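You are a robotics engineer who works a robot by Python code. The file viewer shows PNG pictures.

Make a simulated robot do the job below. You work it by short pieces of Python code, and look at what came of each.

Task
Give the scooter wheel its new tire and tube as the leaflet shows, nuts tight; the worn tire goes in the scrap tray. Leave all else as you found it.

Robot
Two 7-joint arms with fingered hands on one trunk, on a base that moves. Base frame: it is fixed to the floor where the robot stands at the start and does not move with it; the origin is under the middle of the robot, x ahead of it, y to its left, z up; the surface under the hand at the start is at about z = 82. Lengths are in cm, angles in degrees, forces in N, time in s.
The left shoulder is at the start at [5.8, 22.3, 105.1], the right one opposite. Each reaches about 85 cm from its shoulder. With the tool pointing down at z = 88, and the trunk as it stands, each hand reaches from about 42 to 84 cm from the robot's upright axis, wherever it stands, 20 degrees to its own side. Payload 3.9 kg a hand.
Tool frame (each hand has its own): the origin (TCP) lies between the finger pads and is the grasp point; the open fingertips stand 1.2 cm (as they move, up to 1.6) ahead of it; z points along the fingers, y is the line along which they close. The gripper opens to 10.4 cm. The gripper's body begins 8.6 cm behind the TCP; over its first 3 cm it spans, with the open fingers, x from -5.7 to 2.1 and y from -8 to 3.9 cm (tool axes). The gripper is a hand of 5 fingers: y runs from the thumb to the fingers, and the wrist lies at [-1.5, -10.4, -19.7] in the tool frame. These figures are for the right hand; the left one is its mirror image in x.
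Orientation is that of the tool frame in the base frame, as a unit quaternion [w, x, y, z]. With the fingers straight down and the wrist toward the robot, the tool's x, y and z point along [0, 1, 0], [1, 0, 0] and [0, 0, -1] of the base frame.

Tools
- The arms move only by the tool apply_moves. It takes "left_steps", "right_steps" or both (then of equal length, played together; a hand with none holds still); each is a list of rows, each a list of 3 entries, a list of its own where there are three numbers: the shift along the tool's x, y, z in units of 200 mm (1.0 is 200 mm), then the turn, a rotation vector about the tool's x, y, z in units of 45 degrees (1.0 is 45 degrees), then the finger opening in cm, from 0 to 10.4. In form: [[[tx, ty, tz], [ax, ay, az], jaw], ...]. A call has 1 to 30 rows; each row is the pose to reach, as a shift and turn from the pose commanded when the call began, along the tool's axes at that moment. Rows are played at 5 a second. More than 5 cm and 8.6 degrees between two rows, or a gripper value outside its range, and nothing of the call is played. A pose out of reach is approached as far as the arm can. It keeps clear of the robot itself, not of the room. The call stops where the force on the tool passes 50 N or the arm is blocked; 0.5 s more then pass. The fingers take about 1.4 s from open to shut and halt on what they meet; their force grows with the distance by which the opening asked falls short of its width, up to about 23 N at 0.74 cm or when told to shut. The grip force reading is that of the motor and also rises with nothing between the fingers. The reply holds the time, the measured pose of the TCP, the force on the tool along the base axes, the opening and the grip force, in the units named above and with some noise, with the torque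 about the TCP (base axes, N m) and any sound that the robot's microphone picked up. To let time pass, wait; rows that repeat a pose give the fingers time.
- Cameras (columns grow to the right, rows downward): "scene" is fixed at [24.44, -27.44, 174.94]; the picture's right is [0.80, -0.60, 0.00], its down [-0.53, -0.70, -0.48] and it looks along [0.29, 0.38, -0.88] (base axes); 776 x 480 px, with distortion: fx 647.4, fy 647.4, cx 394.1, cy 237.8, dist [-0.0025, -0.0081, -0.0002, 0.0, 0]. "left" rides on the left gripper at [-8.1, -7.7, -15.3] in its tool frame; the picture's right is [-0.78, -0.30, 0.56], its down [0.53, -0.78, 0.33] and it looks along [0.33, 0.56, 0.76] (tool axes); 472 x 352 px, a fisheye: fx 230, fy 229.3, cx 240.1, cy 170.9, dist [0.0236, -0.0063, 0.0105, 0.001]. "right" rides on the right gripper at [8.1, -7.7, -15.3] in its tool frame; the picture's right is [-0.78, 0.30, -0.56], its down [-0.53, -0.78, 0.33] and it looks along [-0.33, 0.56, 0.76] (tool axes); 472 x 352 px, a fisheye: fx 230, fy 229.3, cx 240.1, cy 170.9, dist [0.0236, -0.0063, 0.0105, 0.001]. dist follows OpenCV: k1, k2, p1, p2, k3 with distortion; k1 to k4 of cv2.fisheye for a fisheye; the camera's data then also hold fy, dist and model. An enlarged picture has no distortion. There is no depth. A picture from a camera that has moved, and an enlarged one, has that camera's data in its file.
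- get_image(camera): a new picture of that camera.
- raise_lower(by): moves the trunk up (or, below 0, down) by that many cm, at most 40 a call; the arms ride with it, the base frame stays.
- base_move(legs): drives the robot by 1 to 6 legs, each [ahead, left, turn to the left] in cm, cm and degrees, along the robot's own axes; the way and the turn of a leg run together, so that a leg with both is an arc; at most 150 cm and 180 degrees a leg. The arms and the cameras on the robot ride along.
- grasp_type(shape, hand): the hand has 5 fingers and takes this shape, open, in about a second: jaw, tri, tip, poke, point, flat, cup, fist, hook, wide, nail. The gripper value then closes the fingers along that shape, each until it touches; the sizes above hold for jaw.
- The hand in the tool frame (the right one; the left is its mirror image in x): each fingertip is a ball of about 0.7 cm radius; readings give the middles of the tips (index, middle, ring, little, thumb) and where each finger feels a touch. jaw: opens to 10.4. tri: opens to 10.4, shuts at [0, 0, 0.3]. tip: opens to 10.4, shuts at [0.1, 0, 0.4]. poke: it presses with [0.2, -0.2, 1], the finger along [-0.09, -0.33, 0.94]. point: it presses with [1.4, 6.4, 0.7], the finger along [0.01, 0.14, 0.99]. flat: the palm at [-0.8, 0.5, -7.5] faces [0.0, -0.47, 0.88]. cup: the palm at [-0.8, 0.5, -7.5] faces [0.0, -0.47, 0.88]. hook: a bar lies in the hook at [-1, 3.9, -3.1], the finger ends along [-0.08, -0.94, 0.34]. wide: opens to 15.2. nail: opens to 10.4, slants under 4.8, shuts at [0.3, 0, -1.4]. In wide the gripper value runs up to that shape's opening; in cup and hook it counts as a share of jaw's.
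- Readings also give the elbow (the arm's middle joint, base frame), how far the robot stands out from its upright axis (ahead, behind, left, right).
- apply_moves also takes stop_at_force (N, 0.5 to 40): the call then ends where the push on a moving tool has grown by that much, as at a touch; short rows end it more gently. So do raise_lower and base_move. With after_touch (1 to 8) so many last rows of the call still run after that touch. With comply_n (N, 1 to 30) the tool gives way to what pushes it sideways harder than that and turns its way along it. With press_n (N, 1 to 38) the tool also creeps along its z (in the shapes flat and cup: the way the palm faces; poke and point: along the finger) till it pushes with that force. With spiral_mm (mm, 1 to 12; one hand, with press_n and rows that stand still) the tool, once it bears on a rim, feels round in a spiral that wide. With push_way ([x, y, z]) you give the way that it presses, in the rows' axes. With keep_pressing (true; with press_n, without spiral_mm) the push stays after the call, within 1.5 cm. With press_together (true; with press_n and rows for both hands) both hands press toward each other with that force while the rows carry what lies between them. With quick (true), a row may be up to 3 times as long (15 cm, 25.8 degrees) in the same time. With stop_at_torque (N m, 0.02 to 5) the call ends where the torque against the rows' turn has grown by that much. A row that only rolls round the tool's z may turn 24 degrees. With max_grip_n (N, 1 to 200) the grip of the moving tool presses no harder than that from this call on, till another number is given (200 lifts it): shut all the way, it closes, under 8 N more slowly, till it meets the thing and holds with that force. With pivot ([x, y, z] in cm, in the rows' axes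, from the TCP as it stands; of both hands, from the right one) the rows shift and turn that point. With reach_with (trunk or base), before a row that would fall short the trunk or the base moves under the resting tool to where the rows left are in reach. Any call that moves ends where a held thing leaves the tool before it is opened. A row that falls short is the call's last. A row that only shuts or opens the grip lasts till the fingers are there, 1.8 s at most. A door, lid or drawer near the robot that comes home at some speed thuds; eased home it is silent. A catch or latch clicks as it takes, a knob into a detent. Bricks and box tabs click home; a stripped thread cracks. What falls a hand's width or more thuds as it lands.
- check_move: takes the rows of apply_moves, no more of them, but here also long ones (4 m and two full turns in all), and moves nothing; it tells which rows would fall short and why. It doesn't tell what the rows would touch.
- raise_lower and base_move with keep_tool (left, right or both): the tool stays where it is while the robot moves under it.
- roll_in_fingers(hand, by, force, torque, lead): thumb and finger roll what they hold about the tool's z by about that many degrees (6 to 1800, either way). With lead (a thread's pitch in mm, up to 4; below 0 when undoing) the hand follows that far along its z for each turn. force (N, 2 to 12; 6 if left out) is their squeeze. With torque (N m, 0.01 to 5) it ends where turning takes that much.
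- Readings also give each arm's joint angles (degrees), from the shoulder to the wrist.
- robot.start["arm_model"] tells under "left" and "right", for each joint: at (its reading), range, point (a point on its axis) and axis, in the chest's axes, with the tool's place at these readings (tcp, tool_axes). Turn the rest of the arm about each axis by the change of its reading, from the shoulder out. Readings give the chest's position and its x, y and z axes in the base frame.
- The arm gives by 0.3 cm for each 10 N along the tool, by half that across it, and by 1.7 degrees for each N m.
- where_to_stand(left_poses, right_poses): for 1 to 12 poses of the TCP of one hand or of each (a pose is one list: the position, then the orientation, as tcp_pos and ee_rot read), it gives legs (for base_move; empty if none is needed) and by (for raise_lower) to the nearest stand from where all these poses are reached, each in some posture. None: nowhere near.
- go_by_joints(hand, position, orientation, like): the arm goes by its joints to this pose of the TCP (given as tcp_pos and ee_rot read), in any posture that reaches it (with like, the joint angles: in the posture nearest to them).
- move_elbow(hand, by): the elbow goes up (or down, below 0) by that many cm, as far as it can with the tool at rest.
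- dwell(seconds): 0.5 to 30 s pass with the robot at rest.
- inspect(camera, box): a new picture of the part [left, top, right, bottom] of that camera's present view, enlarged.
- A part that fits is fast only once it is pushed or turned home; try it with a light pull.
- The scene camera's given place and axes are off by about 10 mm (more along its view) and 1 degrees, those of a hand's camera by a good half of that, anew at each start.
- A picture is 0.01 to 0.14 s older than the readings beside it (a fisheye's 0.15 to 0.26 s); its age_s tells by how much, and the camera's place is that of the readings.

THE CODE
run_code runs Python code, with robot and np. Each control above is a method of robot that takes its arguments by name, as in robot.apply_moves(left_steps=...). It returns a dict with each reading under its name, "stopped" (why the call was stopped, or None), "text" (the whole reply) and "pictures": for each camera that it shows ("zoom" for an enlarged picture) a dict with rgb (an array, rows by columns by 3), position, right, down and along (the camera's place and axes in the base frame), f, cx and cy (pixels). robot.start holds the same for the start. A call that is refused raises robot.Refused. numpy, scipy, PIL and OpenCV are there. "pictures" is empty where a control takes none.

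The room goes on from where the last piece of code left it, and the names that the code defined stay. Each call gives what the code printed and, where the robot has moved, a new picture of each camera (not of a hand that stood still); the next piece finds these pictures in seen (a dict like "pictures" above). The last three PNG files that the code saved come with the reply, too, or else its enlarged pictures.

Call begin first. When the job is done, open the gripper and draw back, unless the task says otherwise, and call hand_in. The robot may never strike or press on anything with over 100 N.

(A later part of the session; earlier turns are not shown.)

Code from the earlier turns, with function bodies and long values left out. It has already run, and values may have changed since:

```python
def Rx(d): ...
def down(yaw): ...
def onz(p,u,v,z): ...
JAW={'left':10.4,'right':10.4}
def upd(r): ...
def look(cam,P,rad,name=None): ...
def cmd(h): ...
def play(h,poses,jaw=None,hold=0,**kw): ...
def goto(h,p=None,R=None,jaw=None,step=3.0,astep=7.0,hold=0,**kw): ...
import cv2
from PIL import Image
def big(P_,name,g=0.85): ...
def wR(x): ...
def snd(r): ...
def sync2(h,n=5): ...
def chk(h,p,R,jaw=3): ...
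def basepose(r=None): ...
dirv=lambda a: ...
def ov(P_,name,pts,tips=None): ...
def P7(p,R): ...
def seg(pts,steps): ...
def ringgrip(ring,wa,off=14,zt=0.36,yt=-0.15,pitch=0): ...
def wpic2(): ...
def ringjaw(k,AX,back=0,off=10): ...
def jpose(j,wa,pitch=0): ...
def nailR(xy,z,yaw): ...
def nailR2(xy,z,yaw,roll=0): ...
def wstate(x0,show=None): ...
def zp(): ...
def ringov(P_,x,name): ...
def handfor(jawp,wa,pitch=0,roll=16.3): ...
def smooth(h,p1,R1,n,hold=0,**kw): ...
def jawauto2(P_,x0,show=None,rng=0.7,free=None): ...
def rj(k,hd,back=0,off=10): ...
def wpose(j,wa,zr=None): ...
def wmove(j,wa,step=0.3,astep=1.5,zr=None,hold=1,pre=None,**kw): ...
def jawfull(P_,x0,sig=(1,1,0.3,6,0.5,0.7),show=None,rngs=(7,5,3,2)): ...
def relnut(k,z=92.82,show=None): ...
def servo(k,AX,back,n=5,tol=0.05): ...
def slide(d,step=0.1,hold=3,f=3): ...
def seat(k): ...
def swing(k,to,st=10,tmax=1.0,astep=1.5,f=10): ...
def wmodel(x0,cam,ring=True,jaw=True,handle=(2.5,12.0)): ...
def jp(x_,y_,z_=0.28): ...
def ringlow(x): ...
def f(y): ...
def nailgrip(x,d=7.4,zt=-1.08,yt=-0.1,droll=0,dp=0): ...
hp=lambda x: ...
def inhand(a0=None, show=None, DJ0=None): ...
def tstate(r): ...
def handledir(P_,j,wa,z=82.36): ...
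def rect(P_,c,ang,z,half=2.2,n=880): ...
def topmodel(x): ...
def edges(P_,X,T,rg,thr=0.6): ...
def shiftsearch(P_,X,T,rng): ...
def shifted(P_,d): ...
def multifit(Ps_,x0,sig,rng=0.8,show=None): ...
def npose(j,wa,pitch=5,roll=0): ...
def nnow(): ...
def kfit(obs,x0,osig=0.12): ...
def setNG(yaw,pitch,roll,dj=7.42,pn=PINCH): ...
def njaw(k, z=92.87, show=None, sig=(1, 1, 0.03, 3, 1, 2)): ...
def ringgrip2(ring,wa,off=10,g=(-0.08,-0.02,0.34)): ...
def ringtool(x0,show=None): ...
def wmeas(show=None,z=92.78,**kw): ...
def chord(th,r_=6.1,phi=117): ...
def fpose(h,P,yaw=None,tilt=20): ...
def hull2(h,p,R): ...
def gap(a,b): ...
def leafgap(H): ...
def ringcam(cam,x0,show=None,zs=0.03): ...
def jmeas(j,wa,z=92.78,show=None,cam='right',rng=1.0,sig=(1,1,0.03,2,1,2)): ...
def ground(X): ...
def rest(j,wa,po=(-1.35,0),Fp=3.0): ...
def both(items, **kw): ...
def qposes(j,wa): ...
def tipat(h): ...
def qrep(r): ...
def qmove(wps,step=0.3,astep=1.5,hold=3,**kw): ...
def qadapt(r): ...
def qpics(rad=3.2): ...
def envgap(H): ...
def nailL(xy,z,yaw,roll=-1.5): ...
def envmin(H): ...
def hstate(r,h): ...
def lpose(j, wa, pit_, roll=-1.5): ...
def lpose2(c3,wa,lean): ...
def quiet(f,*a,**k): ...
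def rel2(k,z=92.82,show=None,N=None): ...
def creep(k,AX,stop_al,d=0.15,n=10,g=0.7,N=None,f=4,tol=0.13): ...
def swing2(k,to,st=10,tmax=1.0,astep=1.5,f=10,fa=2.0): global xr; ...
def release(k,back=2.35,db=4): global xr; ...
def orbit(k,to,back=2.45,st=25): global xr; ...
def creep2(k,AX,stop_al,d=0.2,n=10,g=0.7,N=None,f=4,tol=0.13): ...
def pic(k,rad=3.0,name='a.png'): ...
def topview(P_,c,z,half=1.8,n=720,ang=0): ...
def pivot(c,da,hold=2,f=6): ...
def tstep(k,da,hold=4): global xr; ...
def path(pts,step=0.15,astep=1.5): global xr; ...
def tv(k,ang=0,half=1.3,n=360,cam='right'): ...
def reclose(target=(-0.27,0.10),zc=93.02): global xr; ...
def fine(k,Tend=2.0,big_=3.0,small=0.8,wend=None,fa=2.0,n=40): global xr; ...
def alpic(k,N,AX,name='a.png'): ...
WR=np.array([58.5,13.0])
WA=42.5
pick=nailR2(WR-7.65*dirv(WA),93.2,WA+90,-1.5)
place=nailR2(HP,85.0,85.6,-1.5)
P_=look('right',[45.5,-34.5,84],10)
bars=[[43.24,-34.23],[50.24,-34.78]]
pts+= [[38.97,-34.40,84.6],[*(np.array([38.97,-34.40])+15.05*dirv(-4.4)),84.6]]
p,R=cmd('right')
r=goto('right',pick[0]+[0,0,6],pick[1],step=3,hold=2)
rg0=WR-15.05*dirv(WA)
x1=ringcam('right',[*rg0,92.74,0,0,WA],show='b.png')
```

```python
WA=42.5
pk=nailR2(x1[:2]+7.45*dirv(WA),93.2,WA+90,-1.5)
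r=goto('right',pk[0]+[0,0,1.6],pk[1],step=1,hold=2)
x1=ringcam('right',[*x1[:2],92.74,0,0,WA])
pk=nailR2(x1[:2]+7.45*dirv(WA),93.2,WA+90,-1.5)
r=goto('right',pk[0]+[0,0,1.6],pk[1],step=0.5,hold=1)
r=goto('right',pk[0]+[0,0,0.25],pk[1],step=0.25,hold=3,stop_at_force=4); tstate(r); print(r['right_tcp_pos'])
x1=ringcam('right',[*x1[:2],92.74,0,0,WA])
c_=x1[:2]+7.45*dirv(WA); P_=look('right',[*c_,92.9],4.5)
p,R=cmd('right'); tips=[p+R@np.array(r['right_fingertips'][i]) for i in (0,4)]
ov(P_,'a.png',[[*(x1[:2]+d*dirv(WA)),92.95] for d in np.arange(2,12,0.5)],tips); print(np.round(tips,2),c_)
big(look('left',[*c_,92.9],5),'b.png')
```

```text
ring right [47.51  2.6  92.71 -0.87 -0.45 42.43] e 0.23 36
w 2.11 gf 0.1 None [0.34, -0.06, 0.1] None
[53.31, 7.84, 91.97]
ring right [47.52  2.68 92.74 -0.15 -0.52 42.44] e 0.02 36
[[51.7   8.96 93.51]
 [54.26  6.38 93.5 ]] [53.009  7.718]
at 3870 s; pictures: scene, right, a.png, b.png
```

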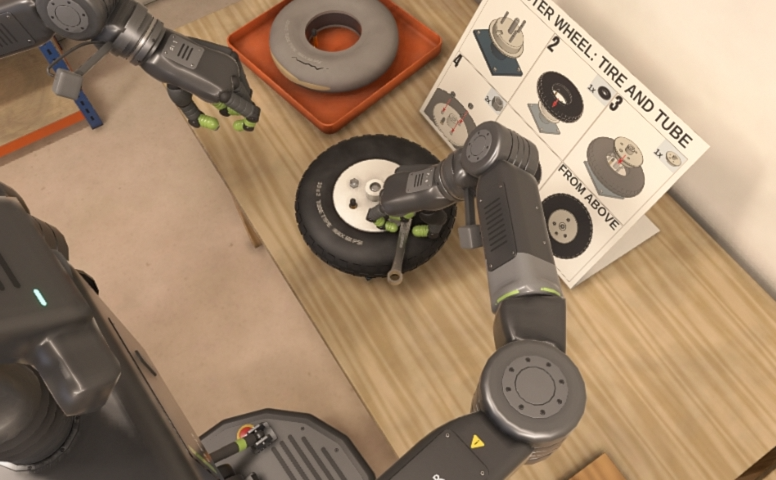

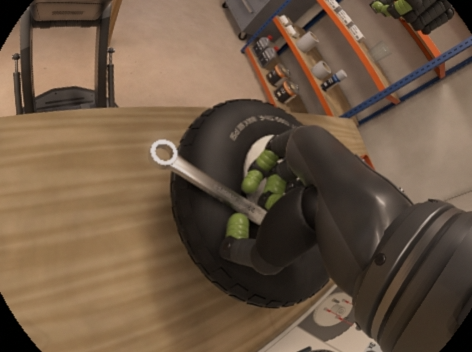

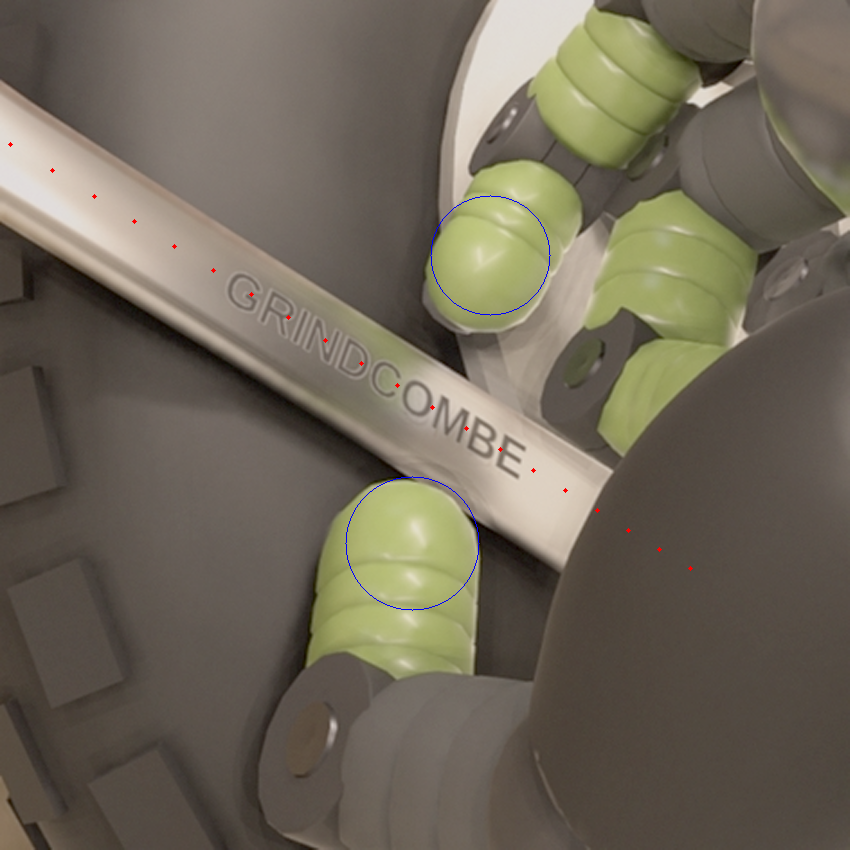

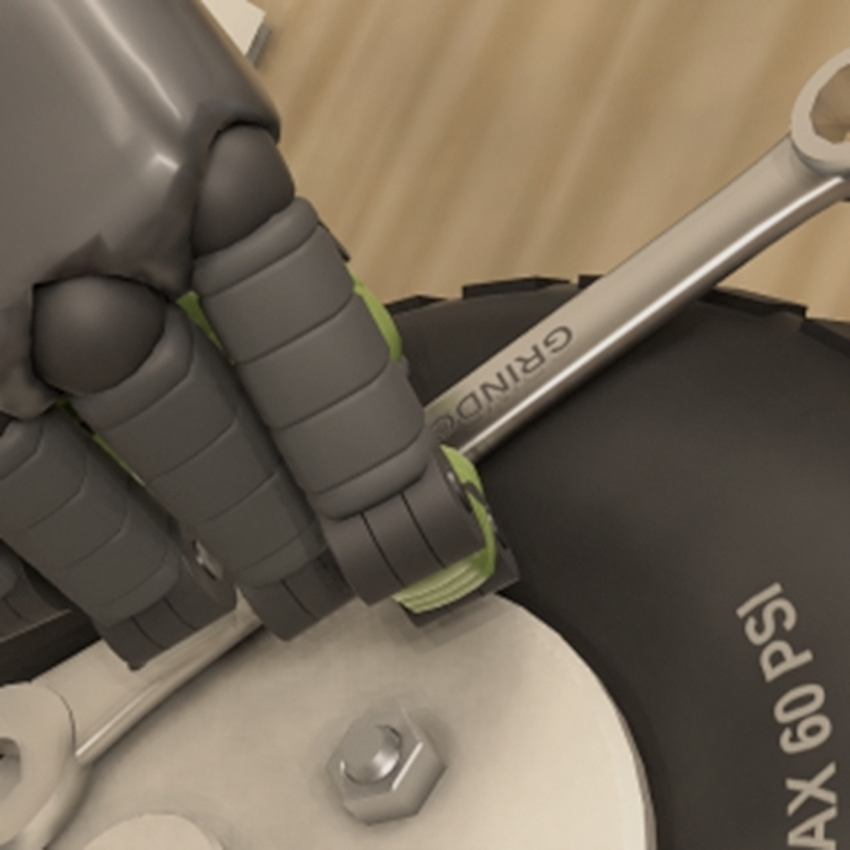

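```python
r=goto('right',hold=3,press_n=3); tstate(r); print(r['right_tcp_pos']); sync2('right',3)
r=goto('right',jaw=0,hold=3,press_n=3,max_grip_n=5); tstate(r); print(r['right_tcp_pos'],r['right_fingertips']); sync2('right',3)
p,R=cmd('right'); print(p)
r=goto('right',p+[0,0,1.2],R,step=0.3,hold=3); tstate(r); print(snd(r))
x3=ringcam('right',[*x1[:2],93.9,0,0,WA],zs=0.6,show='a.png')
big(look('left',[*c_,93.5],9),'b.png')
```

```text
w 2.13 gf 0.1 [None, None, None, None, [0.07, -1.88, -0.7]] [0.19, -0.33, 1.78] None
[53.25, 7.84, 91.64]
w 0.94 gf 4.8 [[0.25, 0.6, -0.91], None, None, None, [0.16, -0.77, -1.05]] [0.56, 0.17, 3.3] None
[53.22, 7.68, 91.59] [[0.44, 1.15, -1.37], [-0.83, -0.37, -5.16], [-2.44, -0.66, -5.95], [-3.51, -0.78, -6.65], [0.28, -1.35, -1.56]]
[53.23   7.74  91.572]
w 0.76 gf 4.7 [[0.01, 0.6, -0.7], None, None, None, [0.15, -0.71, -0.99]] [0.07, 0.12, -1.1] None
[]
ring right [47.49  2.61 93.46 -6.92 -1.61 41.18] e 0.02 36
at 3874 s; pictures: scene, right, a.png, b.png
```

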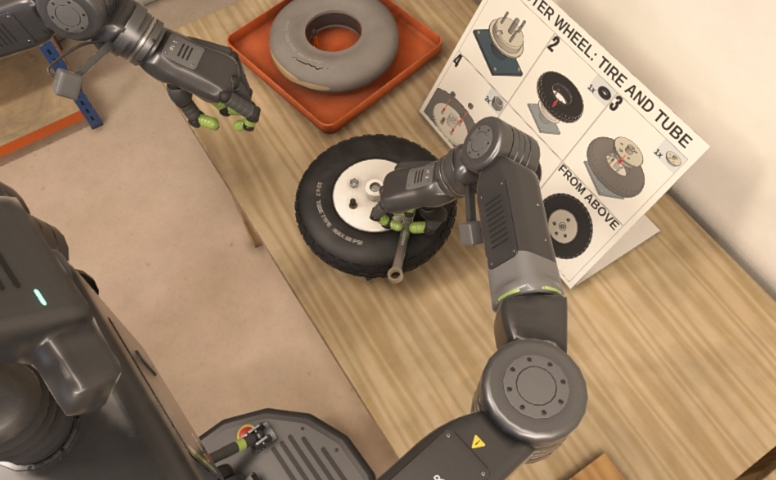

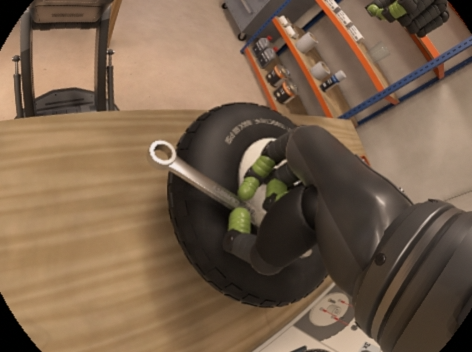

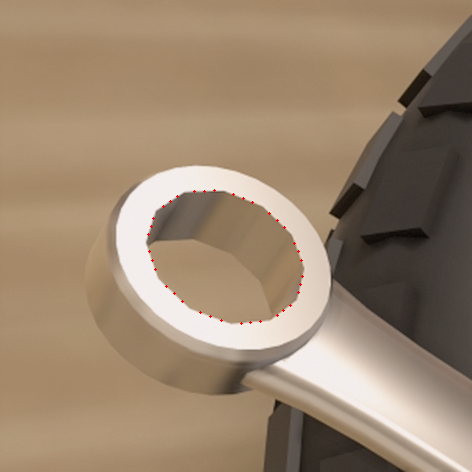

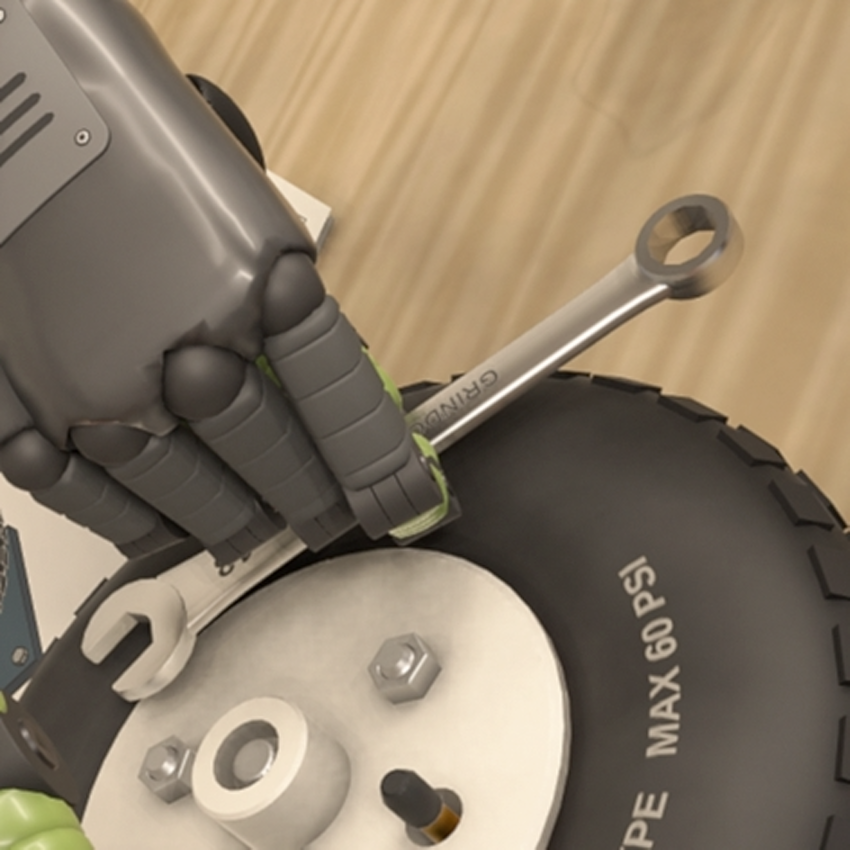

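```python
def wst(x0,show=None):
    x=quiet(ringcam,'right',x0,show,0.6); p,R=cmd('right'); Rw=wR(x); c=x[:3]+Rw@[7.45,0,0]
    print('ring',x.round(2),'pinch pt in tool',(R.T@(c-p)).round(2)); return x
for i in range(3):
    r=upd(robot.dwell(seconds=2)); tstate(r); x3=wst(x3)
p,R=cmd('right')
for i in range(2):
    r=play('right',[(p+[0,0,0.5],R),(p,R)]*3+[(p+[0.5,0,0],R),(p,R),(p+[0,0.5,0],R),(p,R)],None,3); tstate(r); x3=wst(x3)
big(look('right',[*c_,93.6],2.5),'a.png')
```

```text
w 0.76 gf 5.1 [[0.01, 0.53, -0.79], None, None, None, [0.13, -0.82, -1.02]] [0.02, -0.07, -0.91] None
ring [47.5   2.6  93.47 -7.05 -1.71 41.14] pinch pt in tool [ 0.26 -0.07 -0.92]
w 0.82 gf 5.4 [[0.03, 0.48, -0.81], None, None, None, [0.19, -0.79, -1.06]] [0.07, -0.07, -0.74] None
ring [47.48  2.58 93.49 -3.47 -1.55 41.07] pinch pt in tool [ 0.29 -0.08 -0.92]
w 0.82 gf 5.1 [[0.0, 0.56, -0.73], None, None, None, [0.2, -0.9, -1.05]] [-0.08, 0.06, -0.68] None
ring [47.48  2.58 93.49 -3.34 -1.5  41.18] pinch pt in tool [ 0.29 -0.06 -0.91]
w 0.82 gf 5.3 [[0.1, 0.56, -0.77], None, None, None, [0.17, -0.77, -0.95]] [-0.24, 0.11, -0.66] None
ring [47.58  2.49 93.51 -3.05 -1.48 41.32] pinch pt in tool [ 0.27 -0.18 -0.93]
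w 0.82 gf 4.9 [[0.0, 0.46, -0.85], None, None, None, [0.26, -0.81, -0.92]] [-0.11, 0.12, -0.73] None
ring [47.59  2.5  93.56 -3.12 -1.45 40.98] pinch pt in tool [ 0.26 -0.22 -0.98]
at 3886 s; pictures: scene, a.png
```

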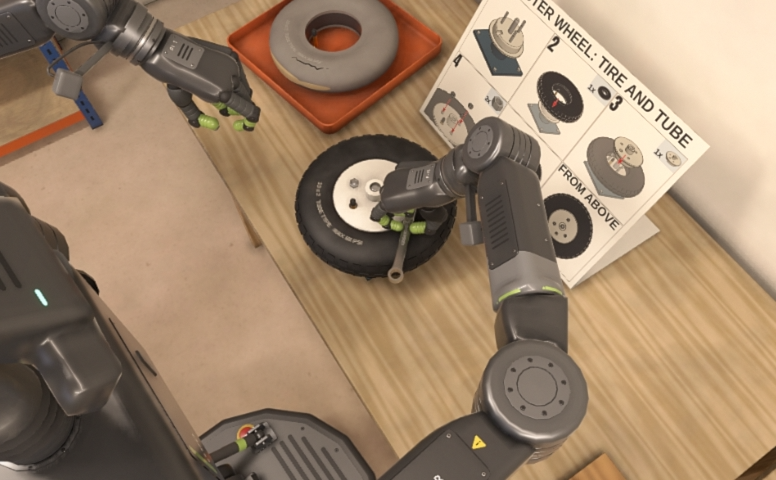

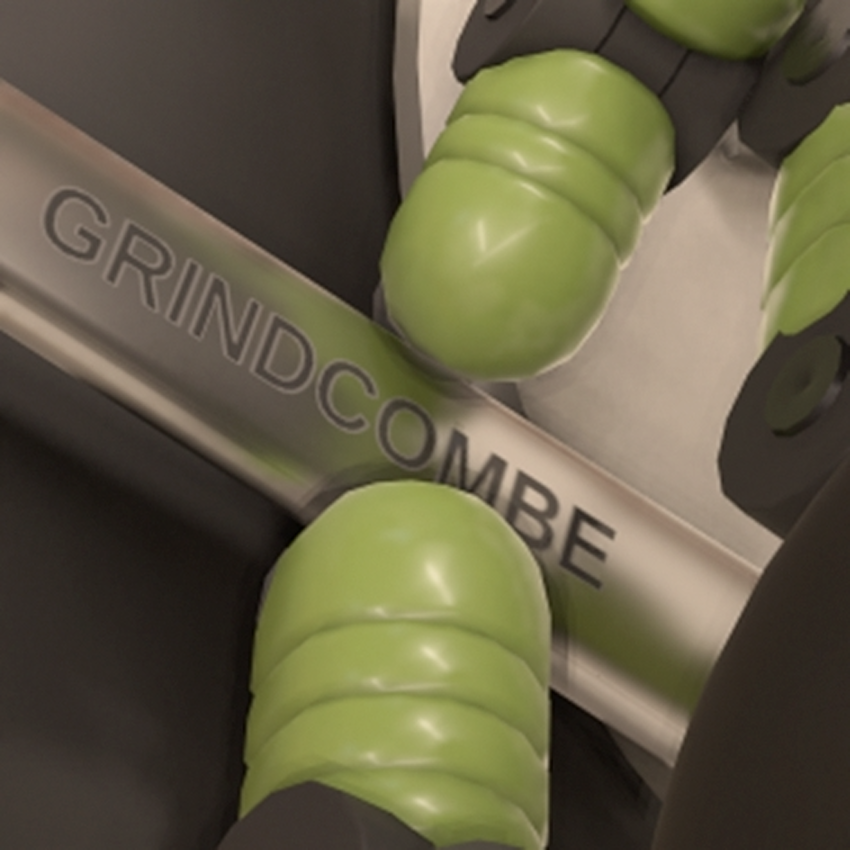

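```python
PT=np.array([0.27,-0.15,-0.94])
def npose(c,z,yaw):
    R=down(yaw)@Rx(-1.5); return np.r_[c,z]-R@PT,R
def ringguess():
    p,R=cmd('right'); c=p+R@PT; d=-R[:,0]; wa=np.degrees(np.arctan2(d[1],d[0]))-1.3; return [*(c[:2]-7.45*dirv(wa)),c[2]-0.2,-3,-1.5,wa]
for c,z,yw,n in (([53.0,7.6],95,132.5,5),([54,-9],95,112,18),([53,-16],87,92,14),([46.4,-35.0],86.5,86.9,18)):
    r=smooth('right',*npose(c,z,yw),n,hold=1); tstate(r); print(snd(r))
    if r['stopped'] or r['right_gripper_width']<0.5: break
    x3=wst(ringguess())
P_=look('right',[44,-34.7,84.8],9); big(P_,'a.png')
```

```text
w 0.82 gf 4.6 [[-0.02, 0.55, -0.87], None, None, None, [0.15, -0.82, -0.96]] None None
[]
ring [47.43  2.62 94.74 -3.35 -1.9  41.01] pinch pt in tool [ 0.3  -0.25 -0.93]
w 0.82 gf 4.4 [[0.02, 0.51, -0.78], None, None, None, [0.21, -0.8, -0.87]] None None
[]
ring [ 46.9  -11.55  94.84  -3.07  -1.92  20.91] pinch pt in tool [ 0.37  0.   -1.02]
w 0.73 gf 5.1 [[-0.02, 0.53, -0.8], None, None, None, [-0.24, -0.96, -0.71]] None None
[]
ring [ 45.51 -16.96  86.94   4.26  -0.51   6.08] pinch pt in tool [ 0.36 -0.31 -0.95]
w 0.72 gf 5.5 [[0.0, 0.49, -0.82], None, None, None, [-0.08, -0.89, -0.72]] None None
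[]
ring [ 39.35 -34.52  86.42  -3.32  -3.21  -4.51] pinch pt in tool [-0.1  -0.22 -1.28]
at 3899 s; pictures: scene, right, a.png
```

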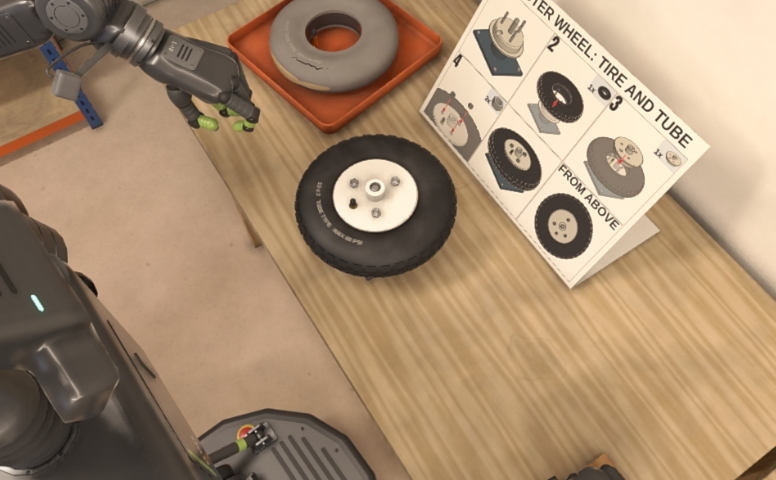

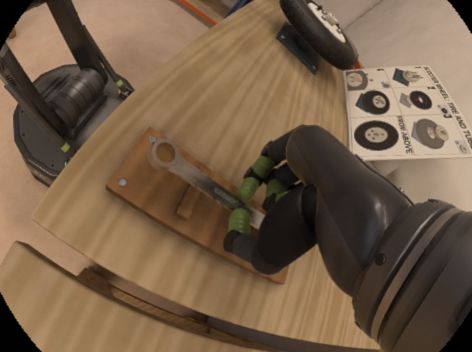

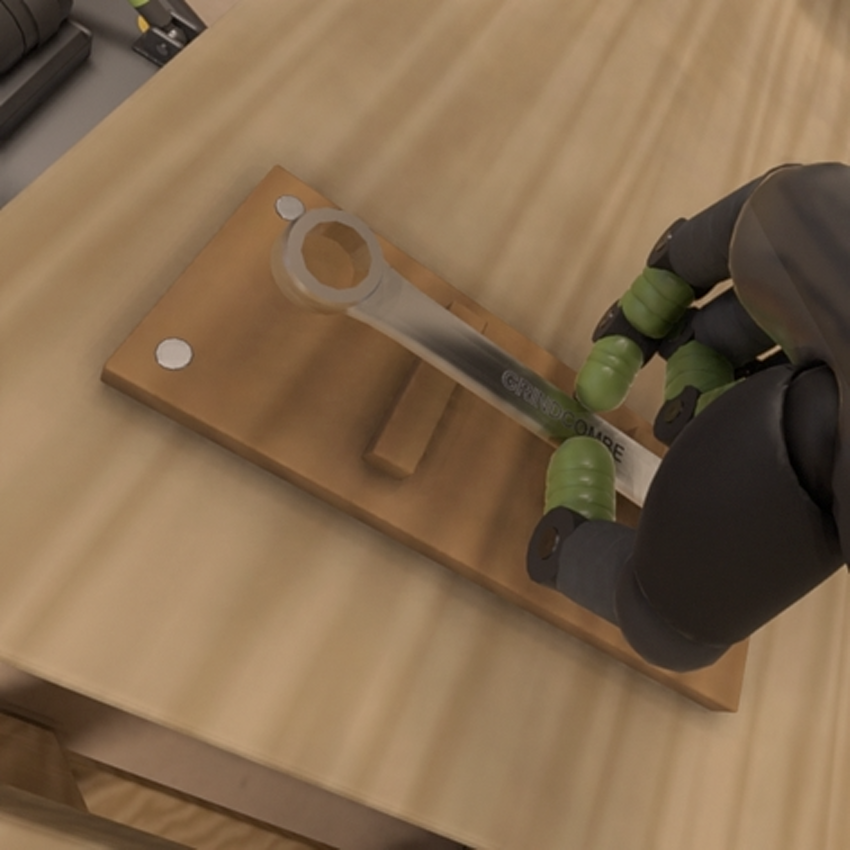

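```python
a_=onz(P_,335/1.8,256/1.8,86.95); b2=onz(P_,500/1.8,378/1.8,86.65); c2=onz(P_,655/1.8,480/1.8,86.65); print(a_,b2,c2)
v=c2-a_; wa_=np.degrees(np.arctan2(v[1],v[0])); print(wa_)
dy=float(np.clip(-4.4-wa_,-8,8))
r=smooth('right',*npose([46.4,-35.0],85.3,86.9+dy),8,hold=1); tstate(r)
p1,R1=npose([46.4,-35.0],84.25,86.9+dy)
r=goto('right',p1,R1,step=0.1,hold=2,stop_at_force=2.5); tstate(r); print(r['right_tcp_pos'],r['right_wrist_force'],snd(r))
if r['stopped']: sync2('right',3)
print(cmd('right')[0]+cmd('right')[1]@PT)
P_=look('right',[44,-34.7,84.8],9); ov(P_,'a.png',[[*(np.array([38.97,-34.40])+d*dirv(-4.4)),84.7] for d in range(0,16)])
```

```text
[ 39.266 -34.504  86.95 ] [ 43.962 -34.964  86.65 ] [ 49.067 -35.348  86.65 ]
-4.922874830811618
w 0.72 gf 4.7 [[0.01, 0.5, -0.86], None, None, None, [-0.1, -0.9, -0.69]] None None
w 0.75 gf 4.6 [[-0.17, 0.54, -0.77], None, None, None, [-0.24, -0.92, -0.67]] None stopped in row 10 (right hand): the force on the tool changed by as much as was asked; the commanded pose now lies on the row's line, as far along as the tool got
[46.83, -34.79, 83.74] [1.2, 0.1, 1.4] []
[ 46.479 -34.946  84.629]
at 3903 s; pictures: scene, right, a.png
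```

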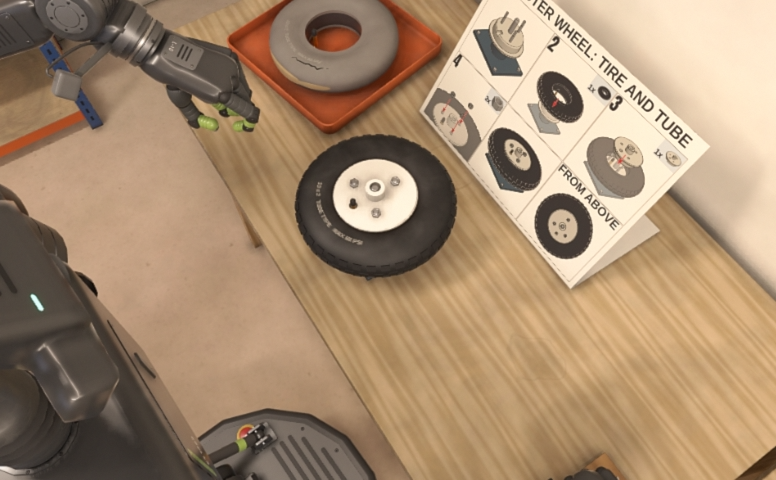

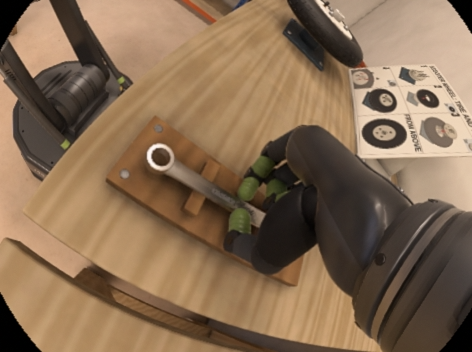

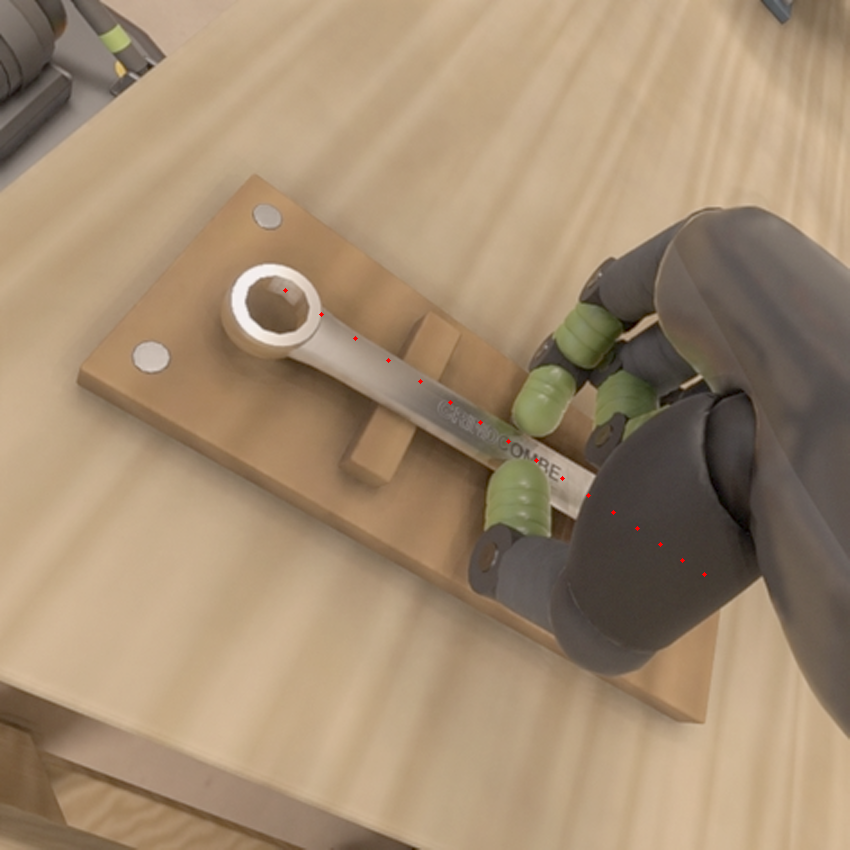

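```python
p,R=cmd('right'); r=goto('right',p-[0,0,0.1],R,step=0.05,hold=3); tstate(r)
r=goto('right',jaw=2.4,hold=4); tstate(r); print(snd(r))
p,R=cmd('right'); r=goto('right',p+[0,0,1.8],R,step=0.3,hold=1); print(r['stopped'],snd(r))
r=goto('right',p+[5,0,14],R,step=2,hold=2); print(r['stopped'],snd(r))
P_=look('right',[46,-35,84.8],11); ov(P_,'a.png',[[*(np.array([38.97,-34.40])+d*dirv(-4.4)),84.7] for d in range(0,16)])
```

```text
w 0.75 gf 5.1 [[-0.07, 0.48, -0.77], None, None, None, [-0.22, -0.88, -0.65]] [-0.14, -0.6, 1.1] None
w 2.38 gf 0.1 None [-0.05, -0.06, 0.33] None
[]
None []
None []
at 3910 s; pictures: scene, right, a.png
```

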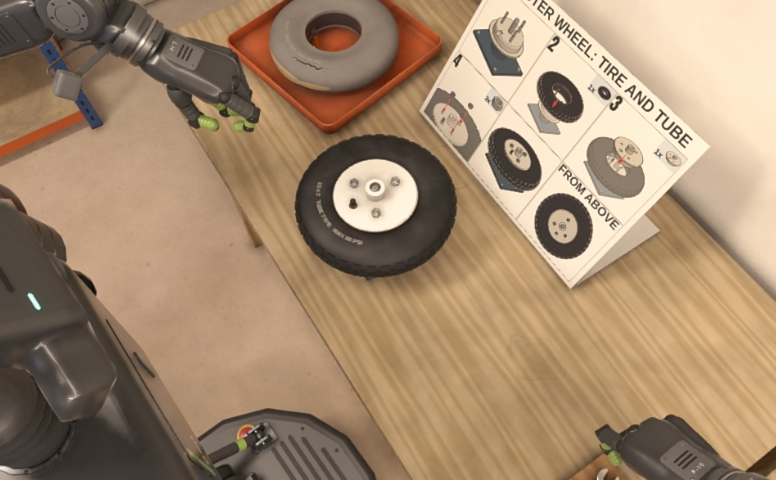

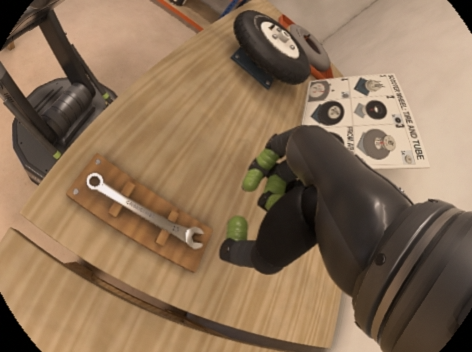

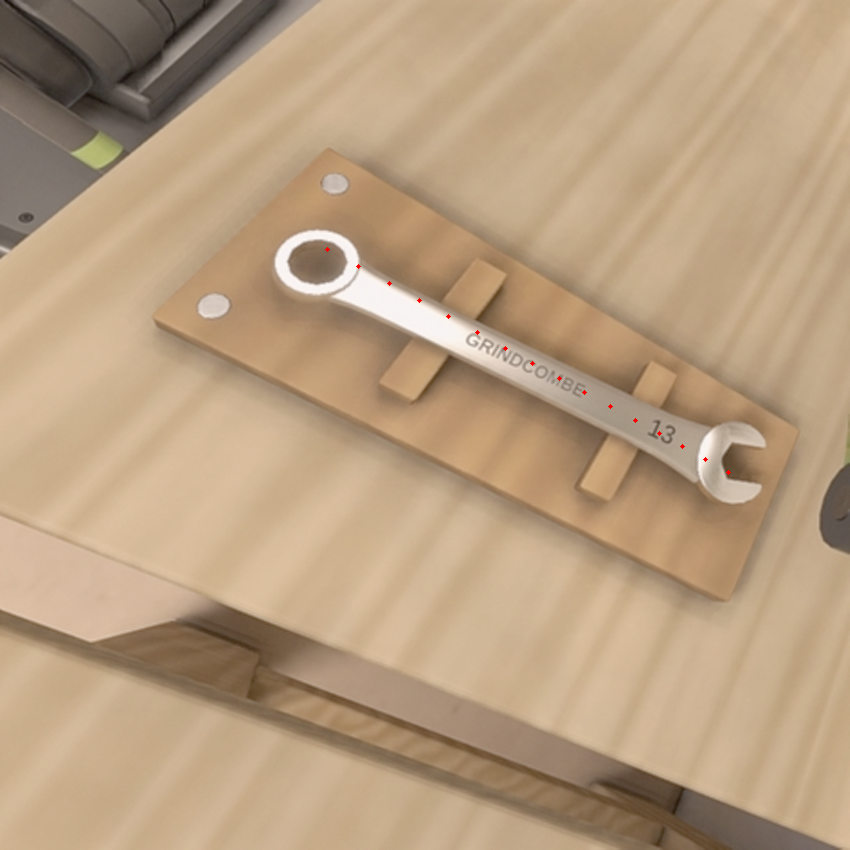

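```python
r=goto('right',[46,-30,106],down(40),step=2.5,hold=1); print(r['stopped'])
s0=np.array(robot.start['pictures']['scene']['rgb']).astype(np.uint8); s1=np.array(robot.get_image(camera='scene')['pictures']['scene']['rgb']).astype(np.uint8)
Image.fromarray(np.vstack([s0,s1])).save('a.png')
z1=robot.inspect(camera='scene',box=[410,0,720,300])['pictures']['zoom']; Image.fromarray(cv2.resize(np.array(z1['rgb']).astype(np.uint8),None,fx=1.7,fy=1.7,interpolation=cv2.INTER_CUBIC)).save('b.png')
z2=robot.inspect(camera='scene',box=[280,120,470,295])['pictures']['zoom']; Image.fromarray(cv2.resize(np.array(z2['rgb']).astype(np.uint8),None,fx=1.5,fy=1.5,interpolation=cv2.INTER_CUBIC)).save('c.png')
```

```text
None
at 3911 s; pictures: scene, right, a.png, b.png, c.png
```

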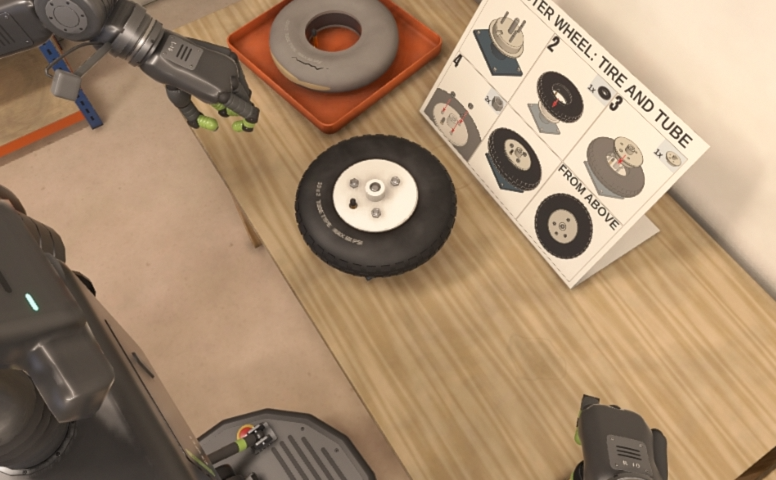

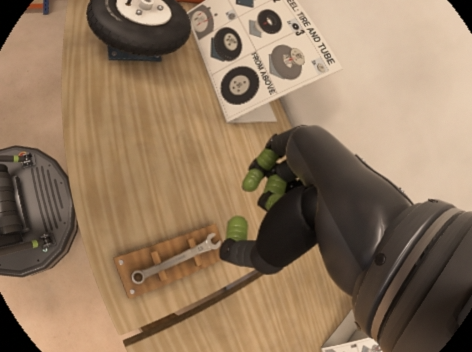

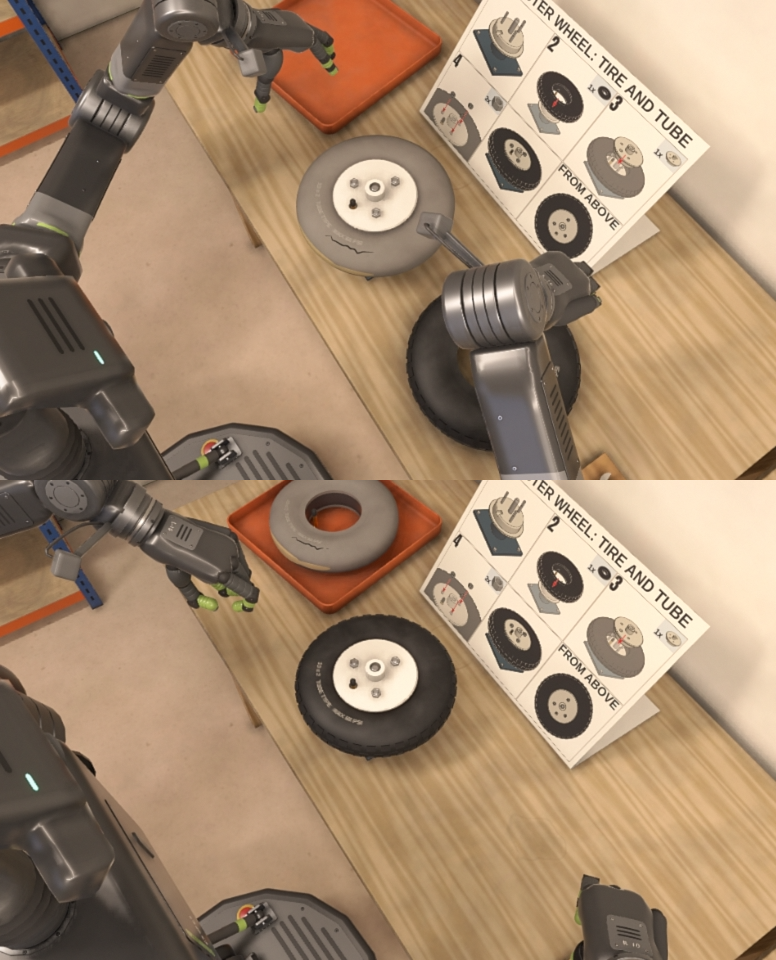

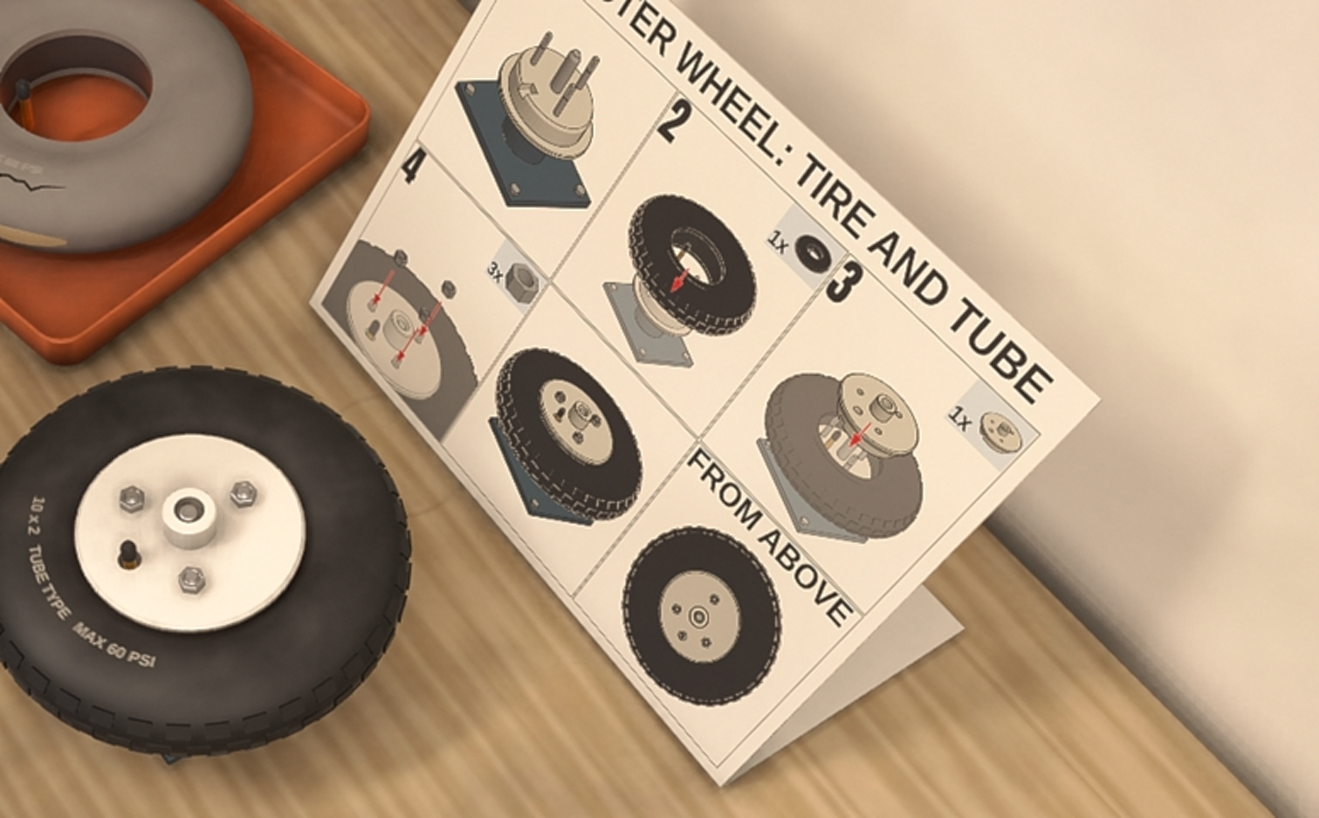

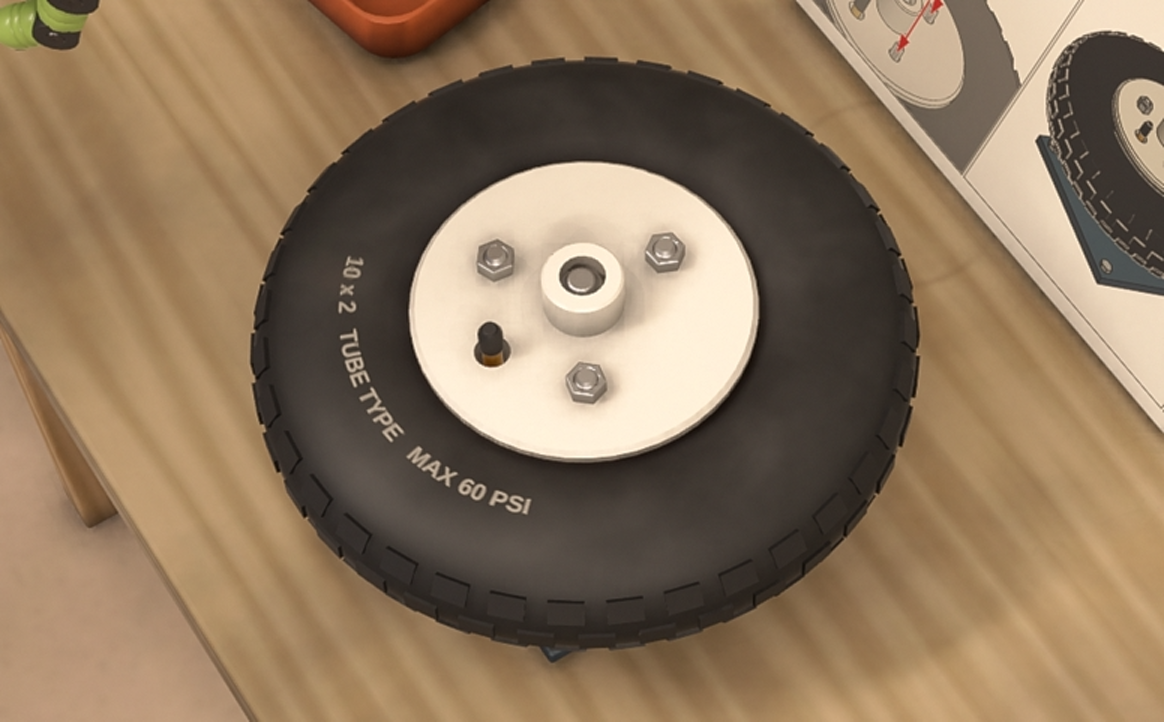

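```python
P_=look('left',[69,49.6,85],20); big(P_,'b.png')
for h in ('left','right'):
    r=upd(robot.grasp_type(shape='jaw',hand=h)); JAW[h]=10.4; sync2(h)
pp,RR=fpose('left',[52,44,112],-30,10); print(chk('left',pp,RR))
r=goto('left',pp,RR,jaw=10.4,step=2.5,hold=1); print(r['stopped'])
big(look('left',[69,49.6,85],20),'a.png')
```

```text
OK
None
at 3921 s; pictures: scene, right, left, b.png, a.png
```

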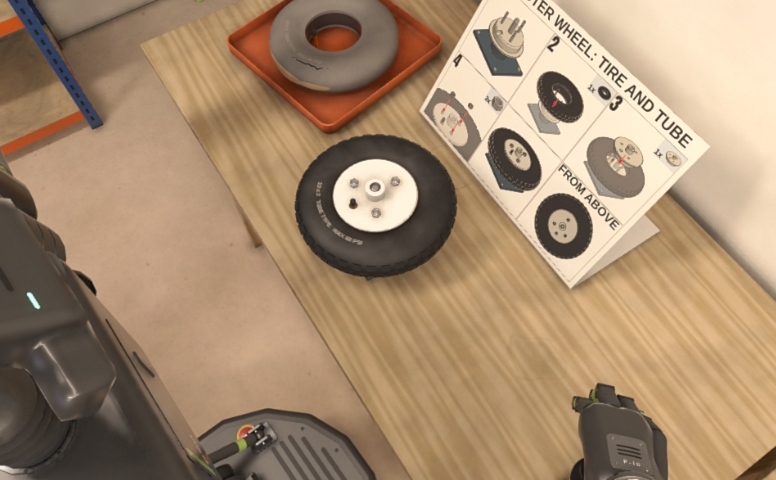

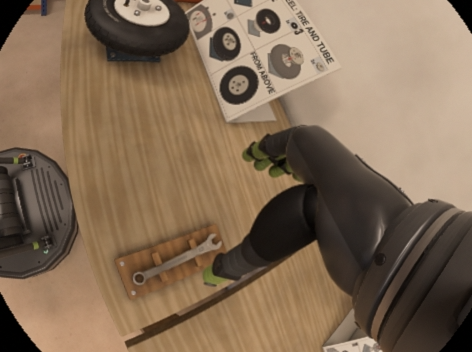

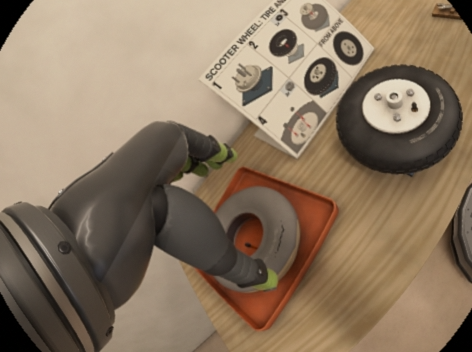

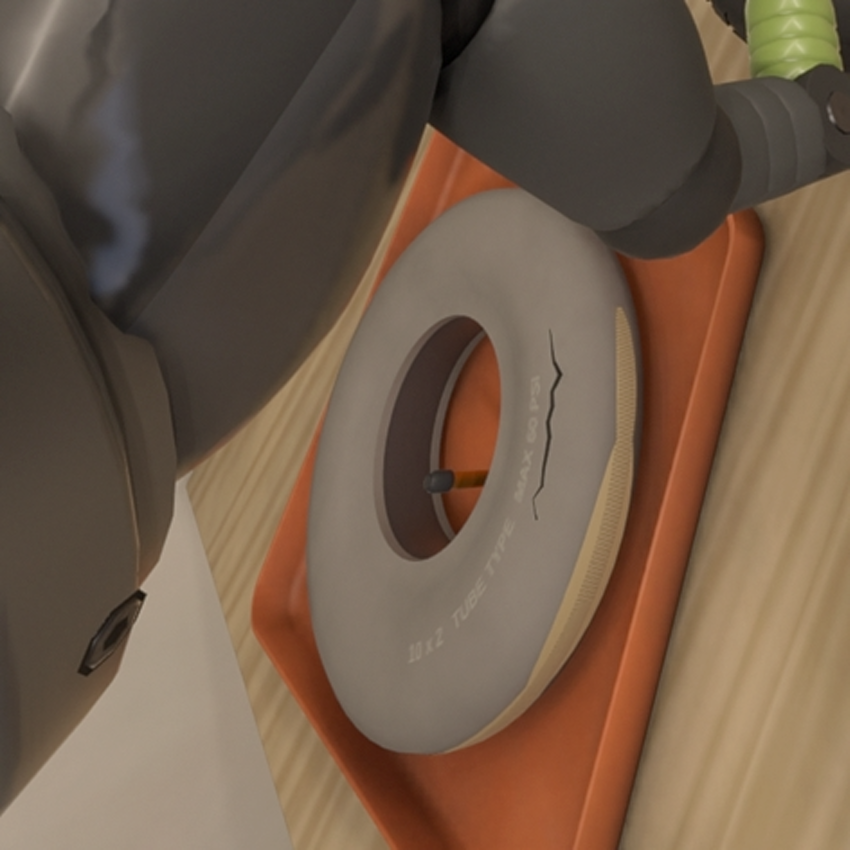

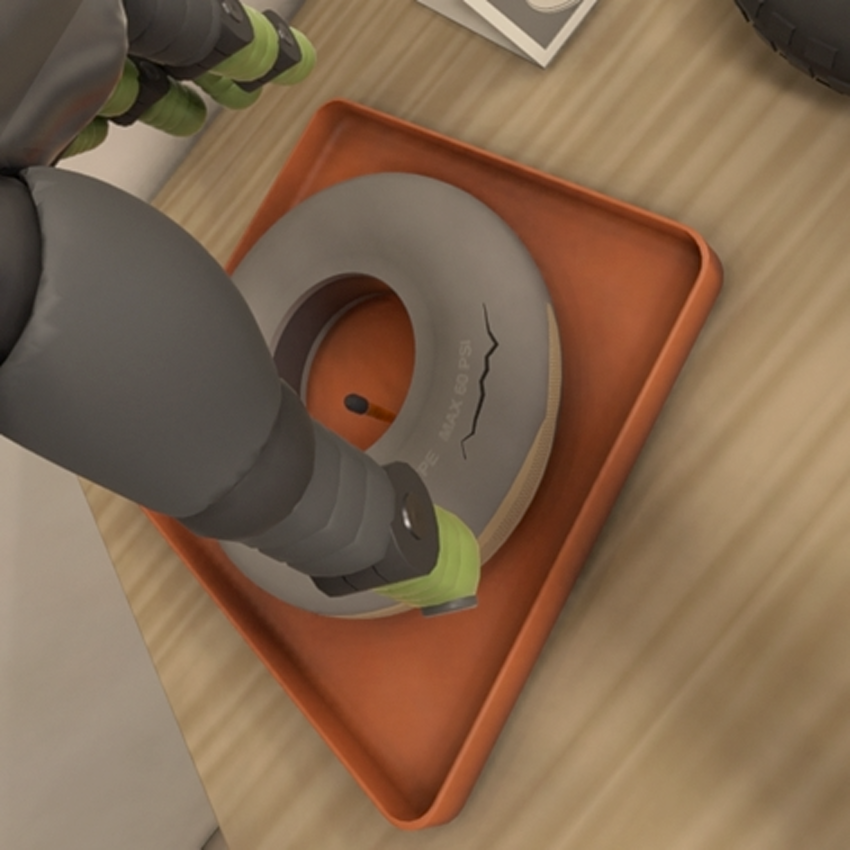

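```python
for h,d in (('left',[-10,-6,0]),('right',[-4,0,4])):
    p,R=cmd(h); print(chk(h,p+d,R)); r=goto(h,p+d,R,jaw=10.4,step=2.5,hold=1); print(r['stopped'],r[h+'_tcp_pos'],r[h+'_gripper_width'],snd(r))
r=upd(robot.dwell(seconds=2)); print(snd(r))
```

```text
OK
None [42.15, 38.19, 112.15] 9.78 []
OK
None [42.0, -30.01, 110.07] 10.19 []
[]
at 3929 s; pictures: scene, right, left
```

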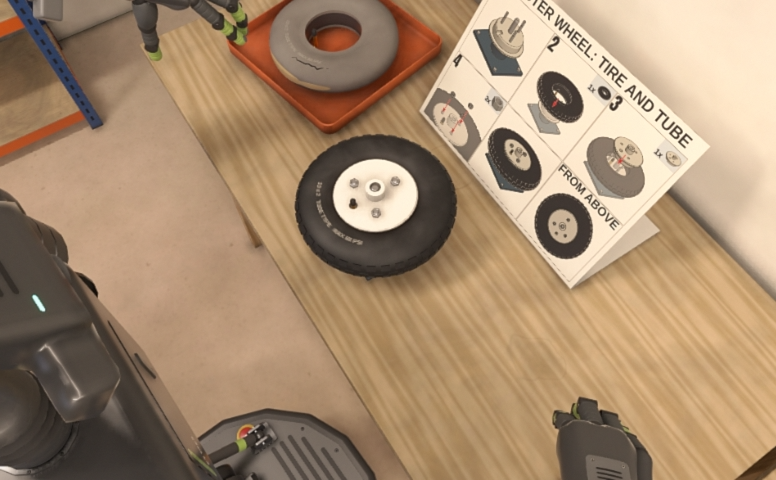

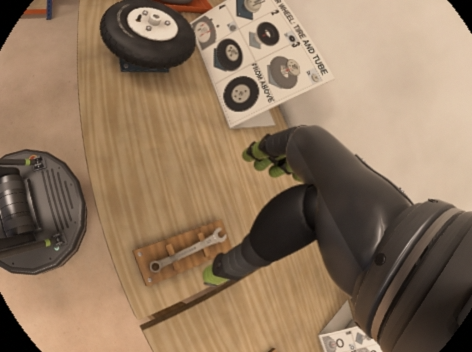

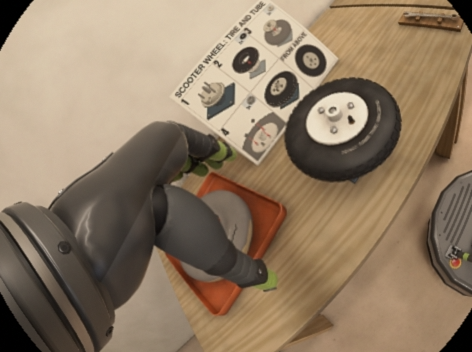

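Request:
hand_in()

```text
Handed in.
```

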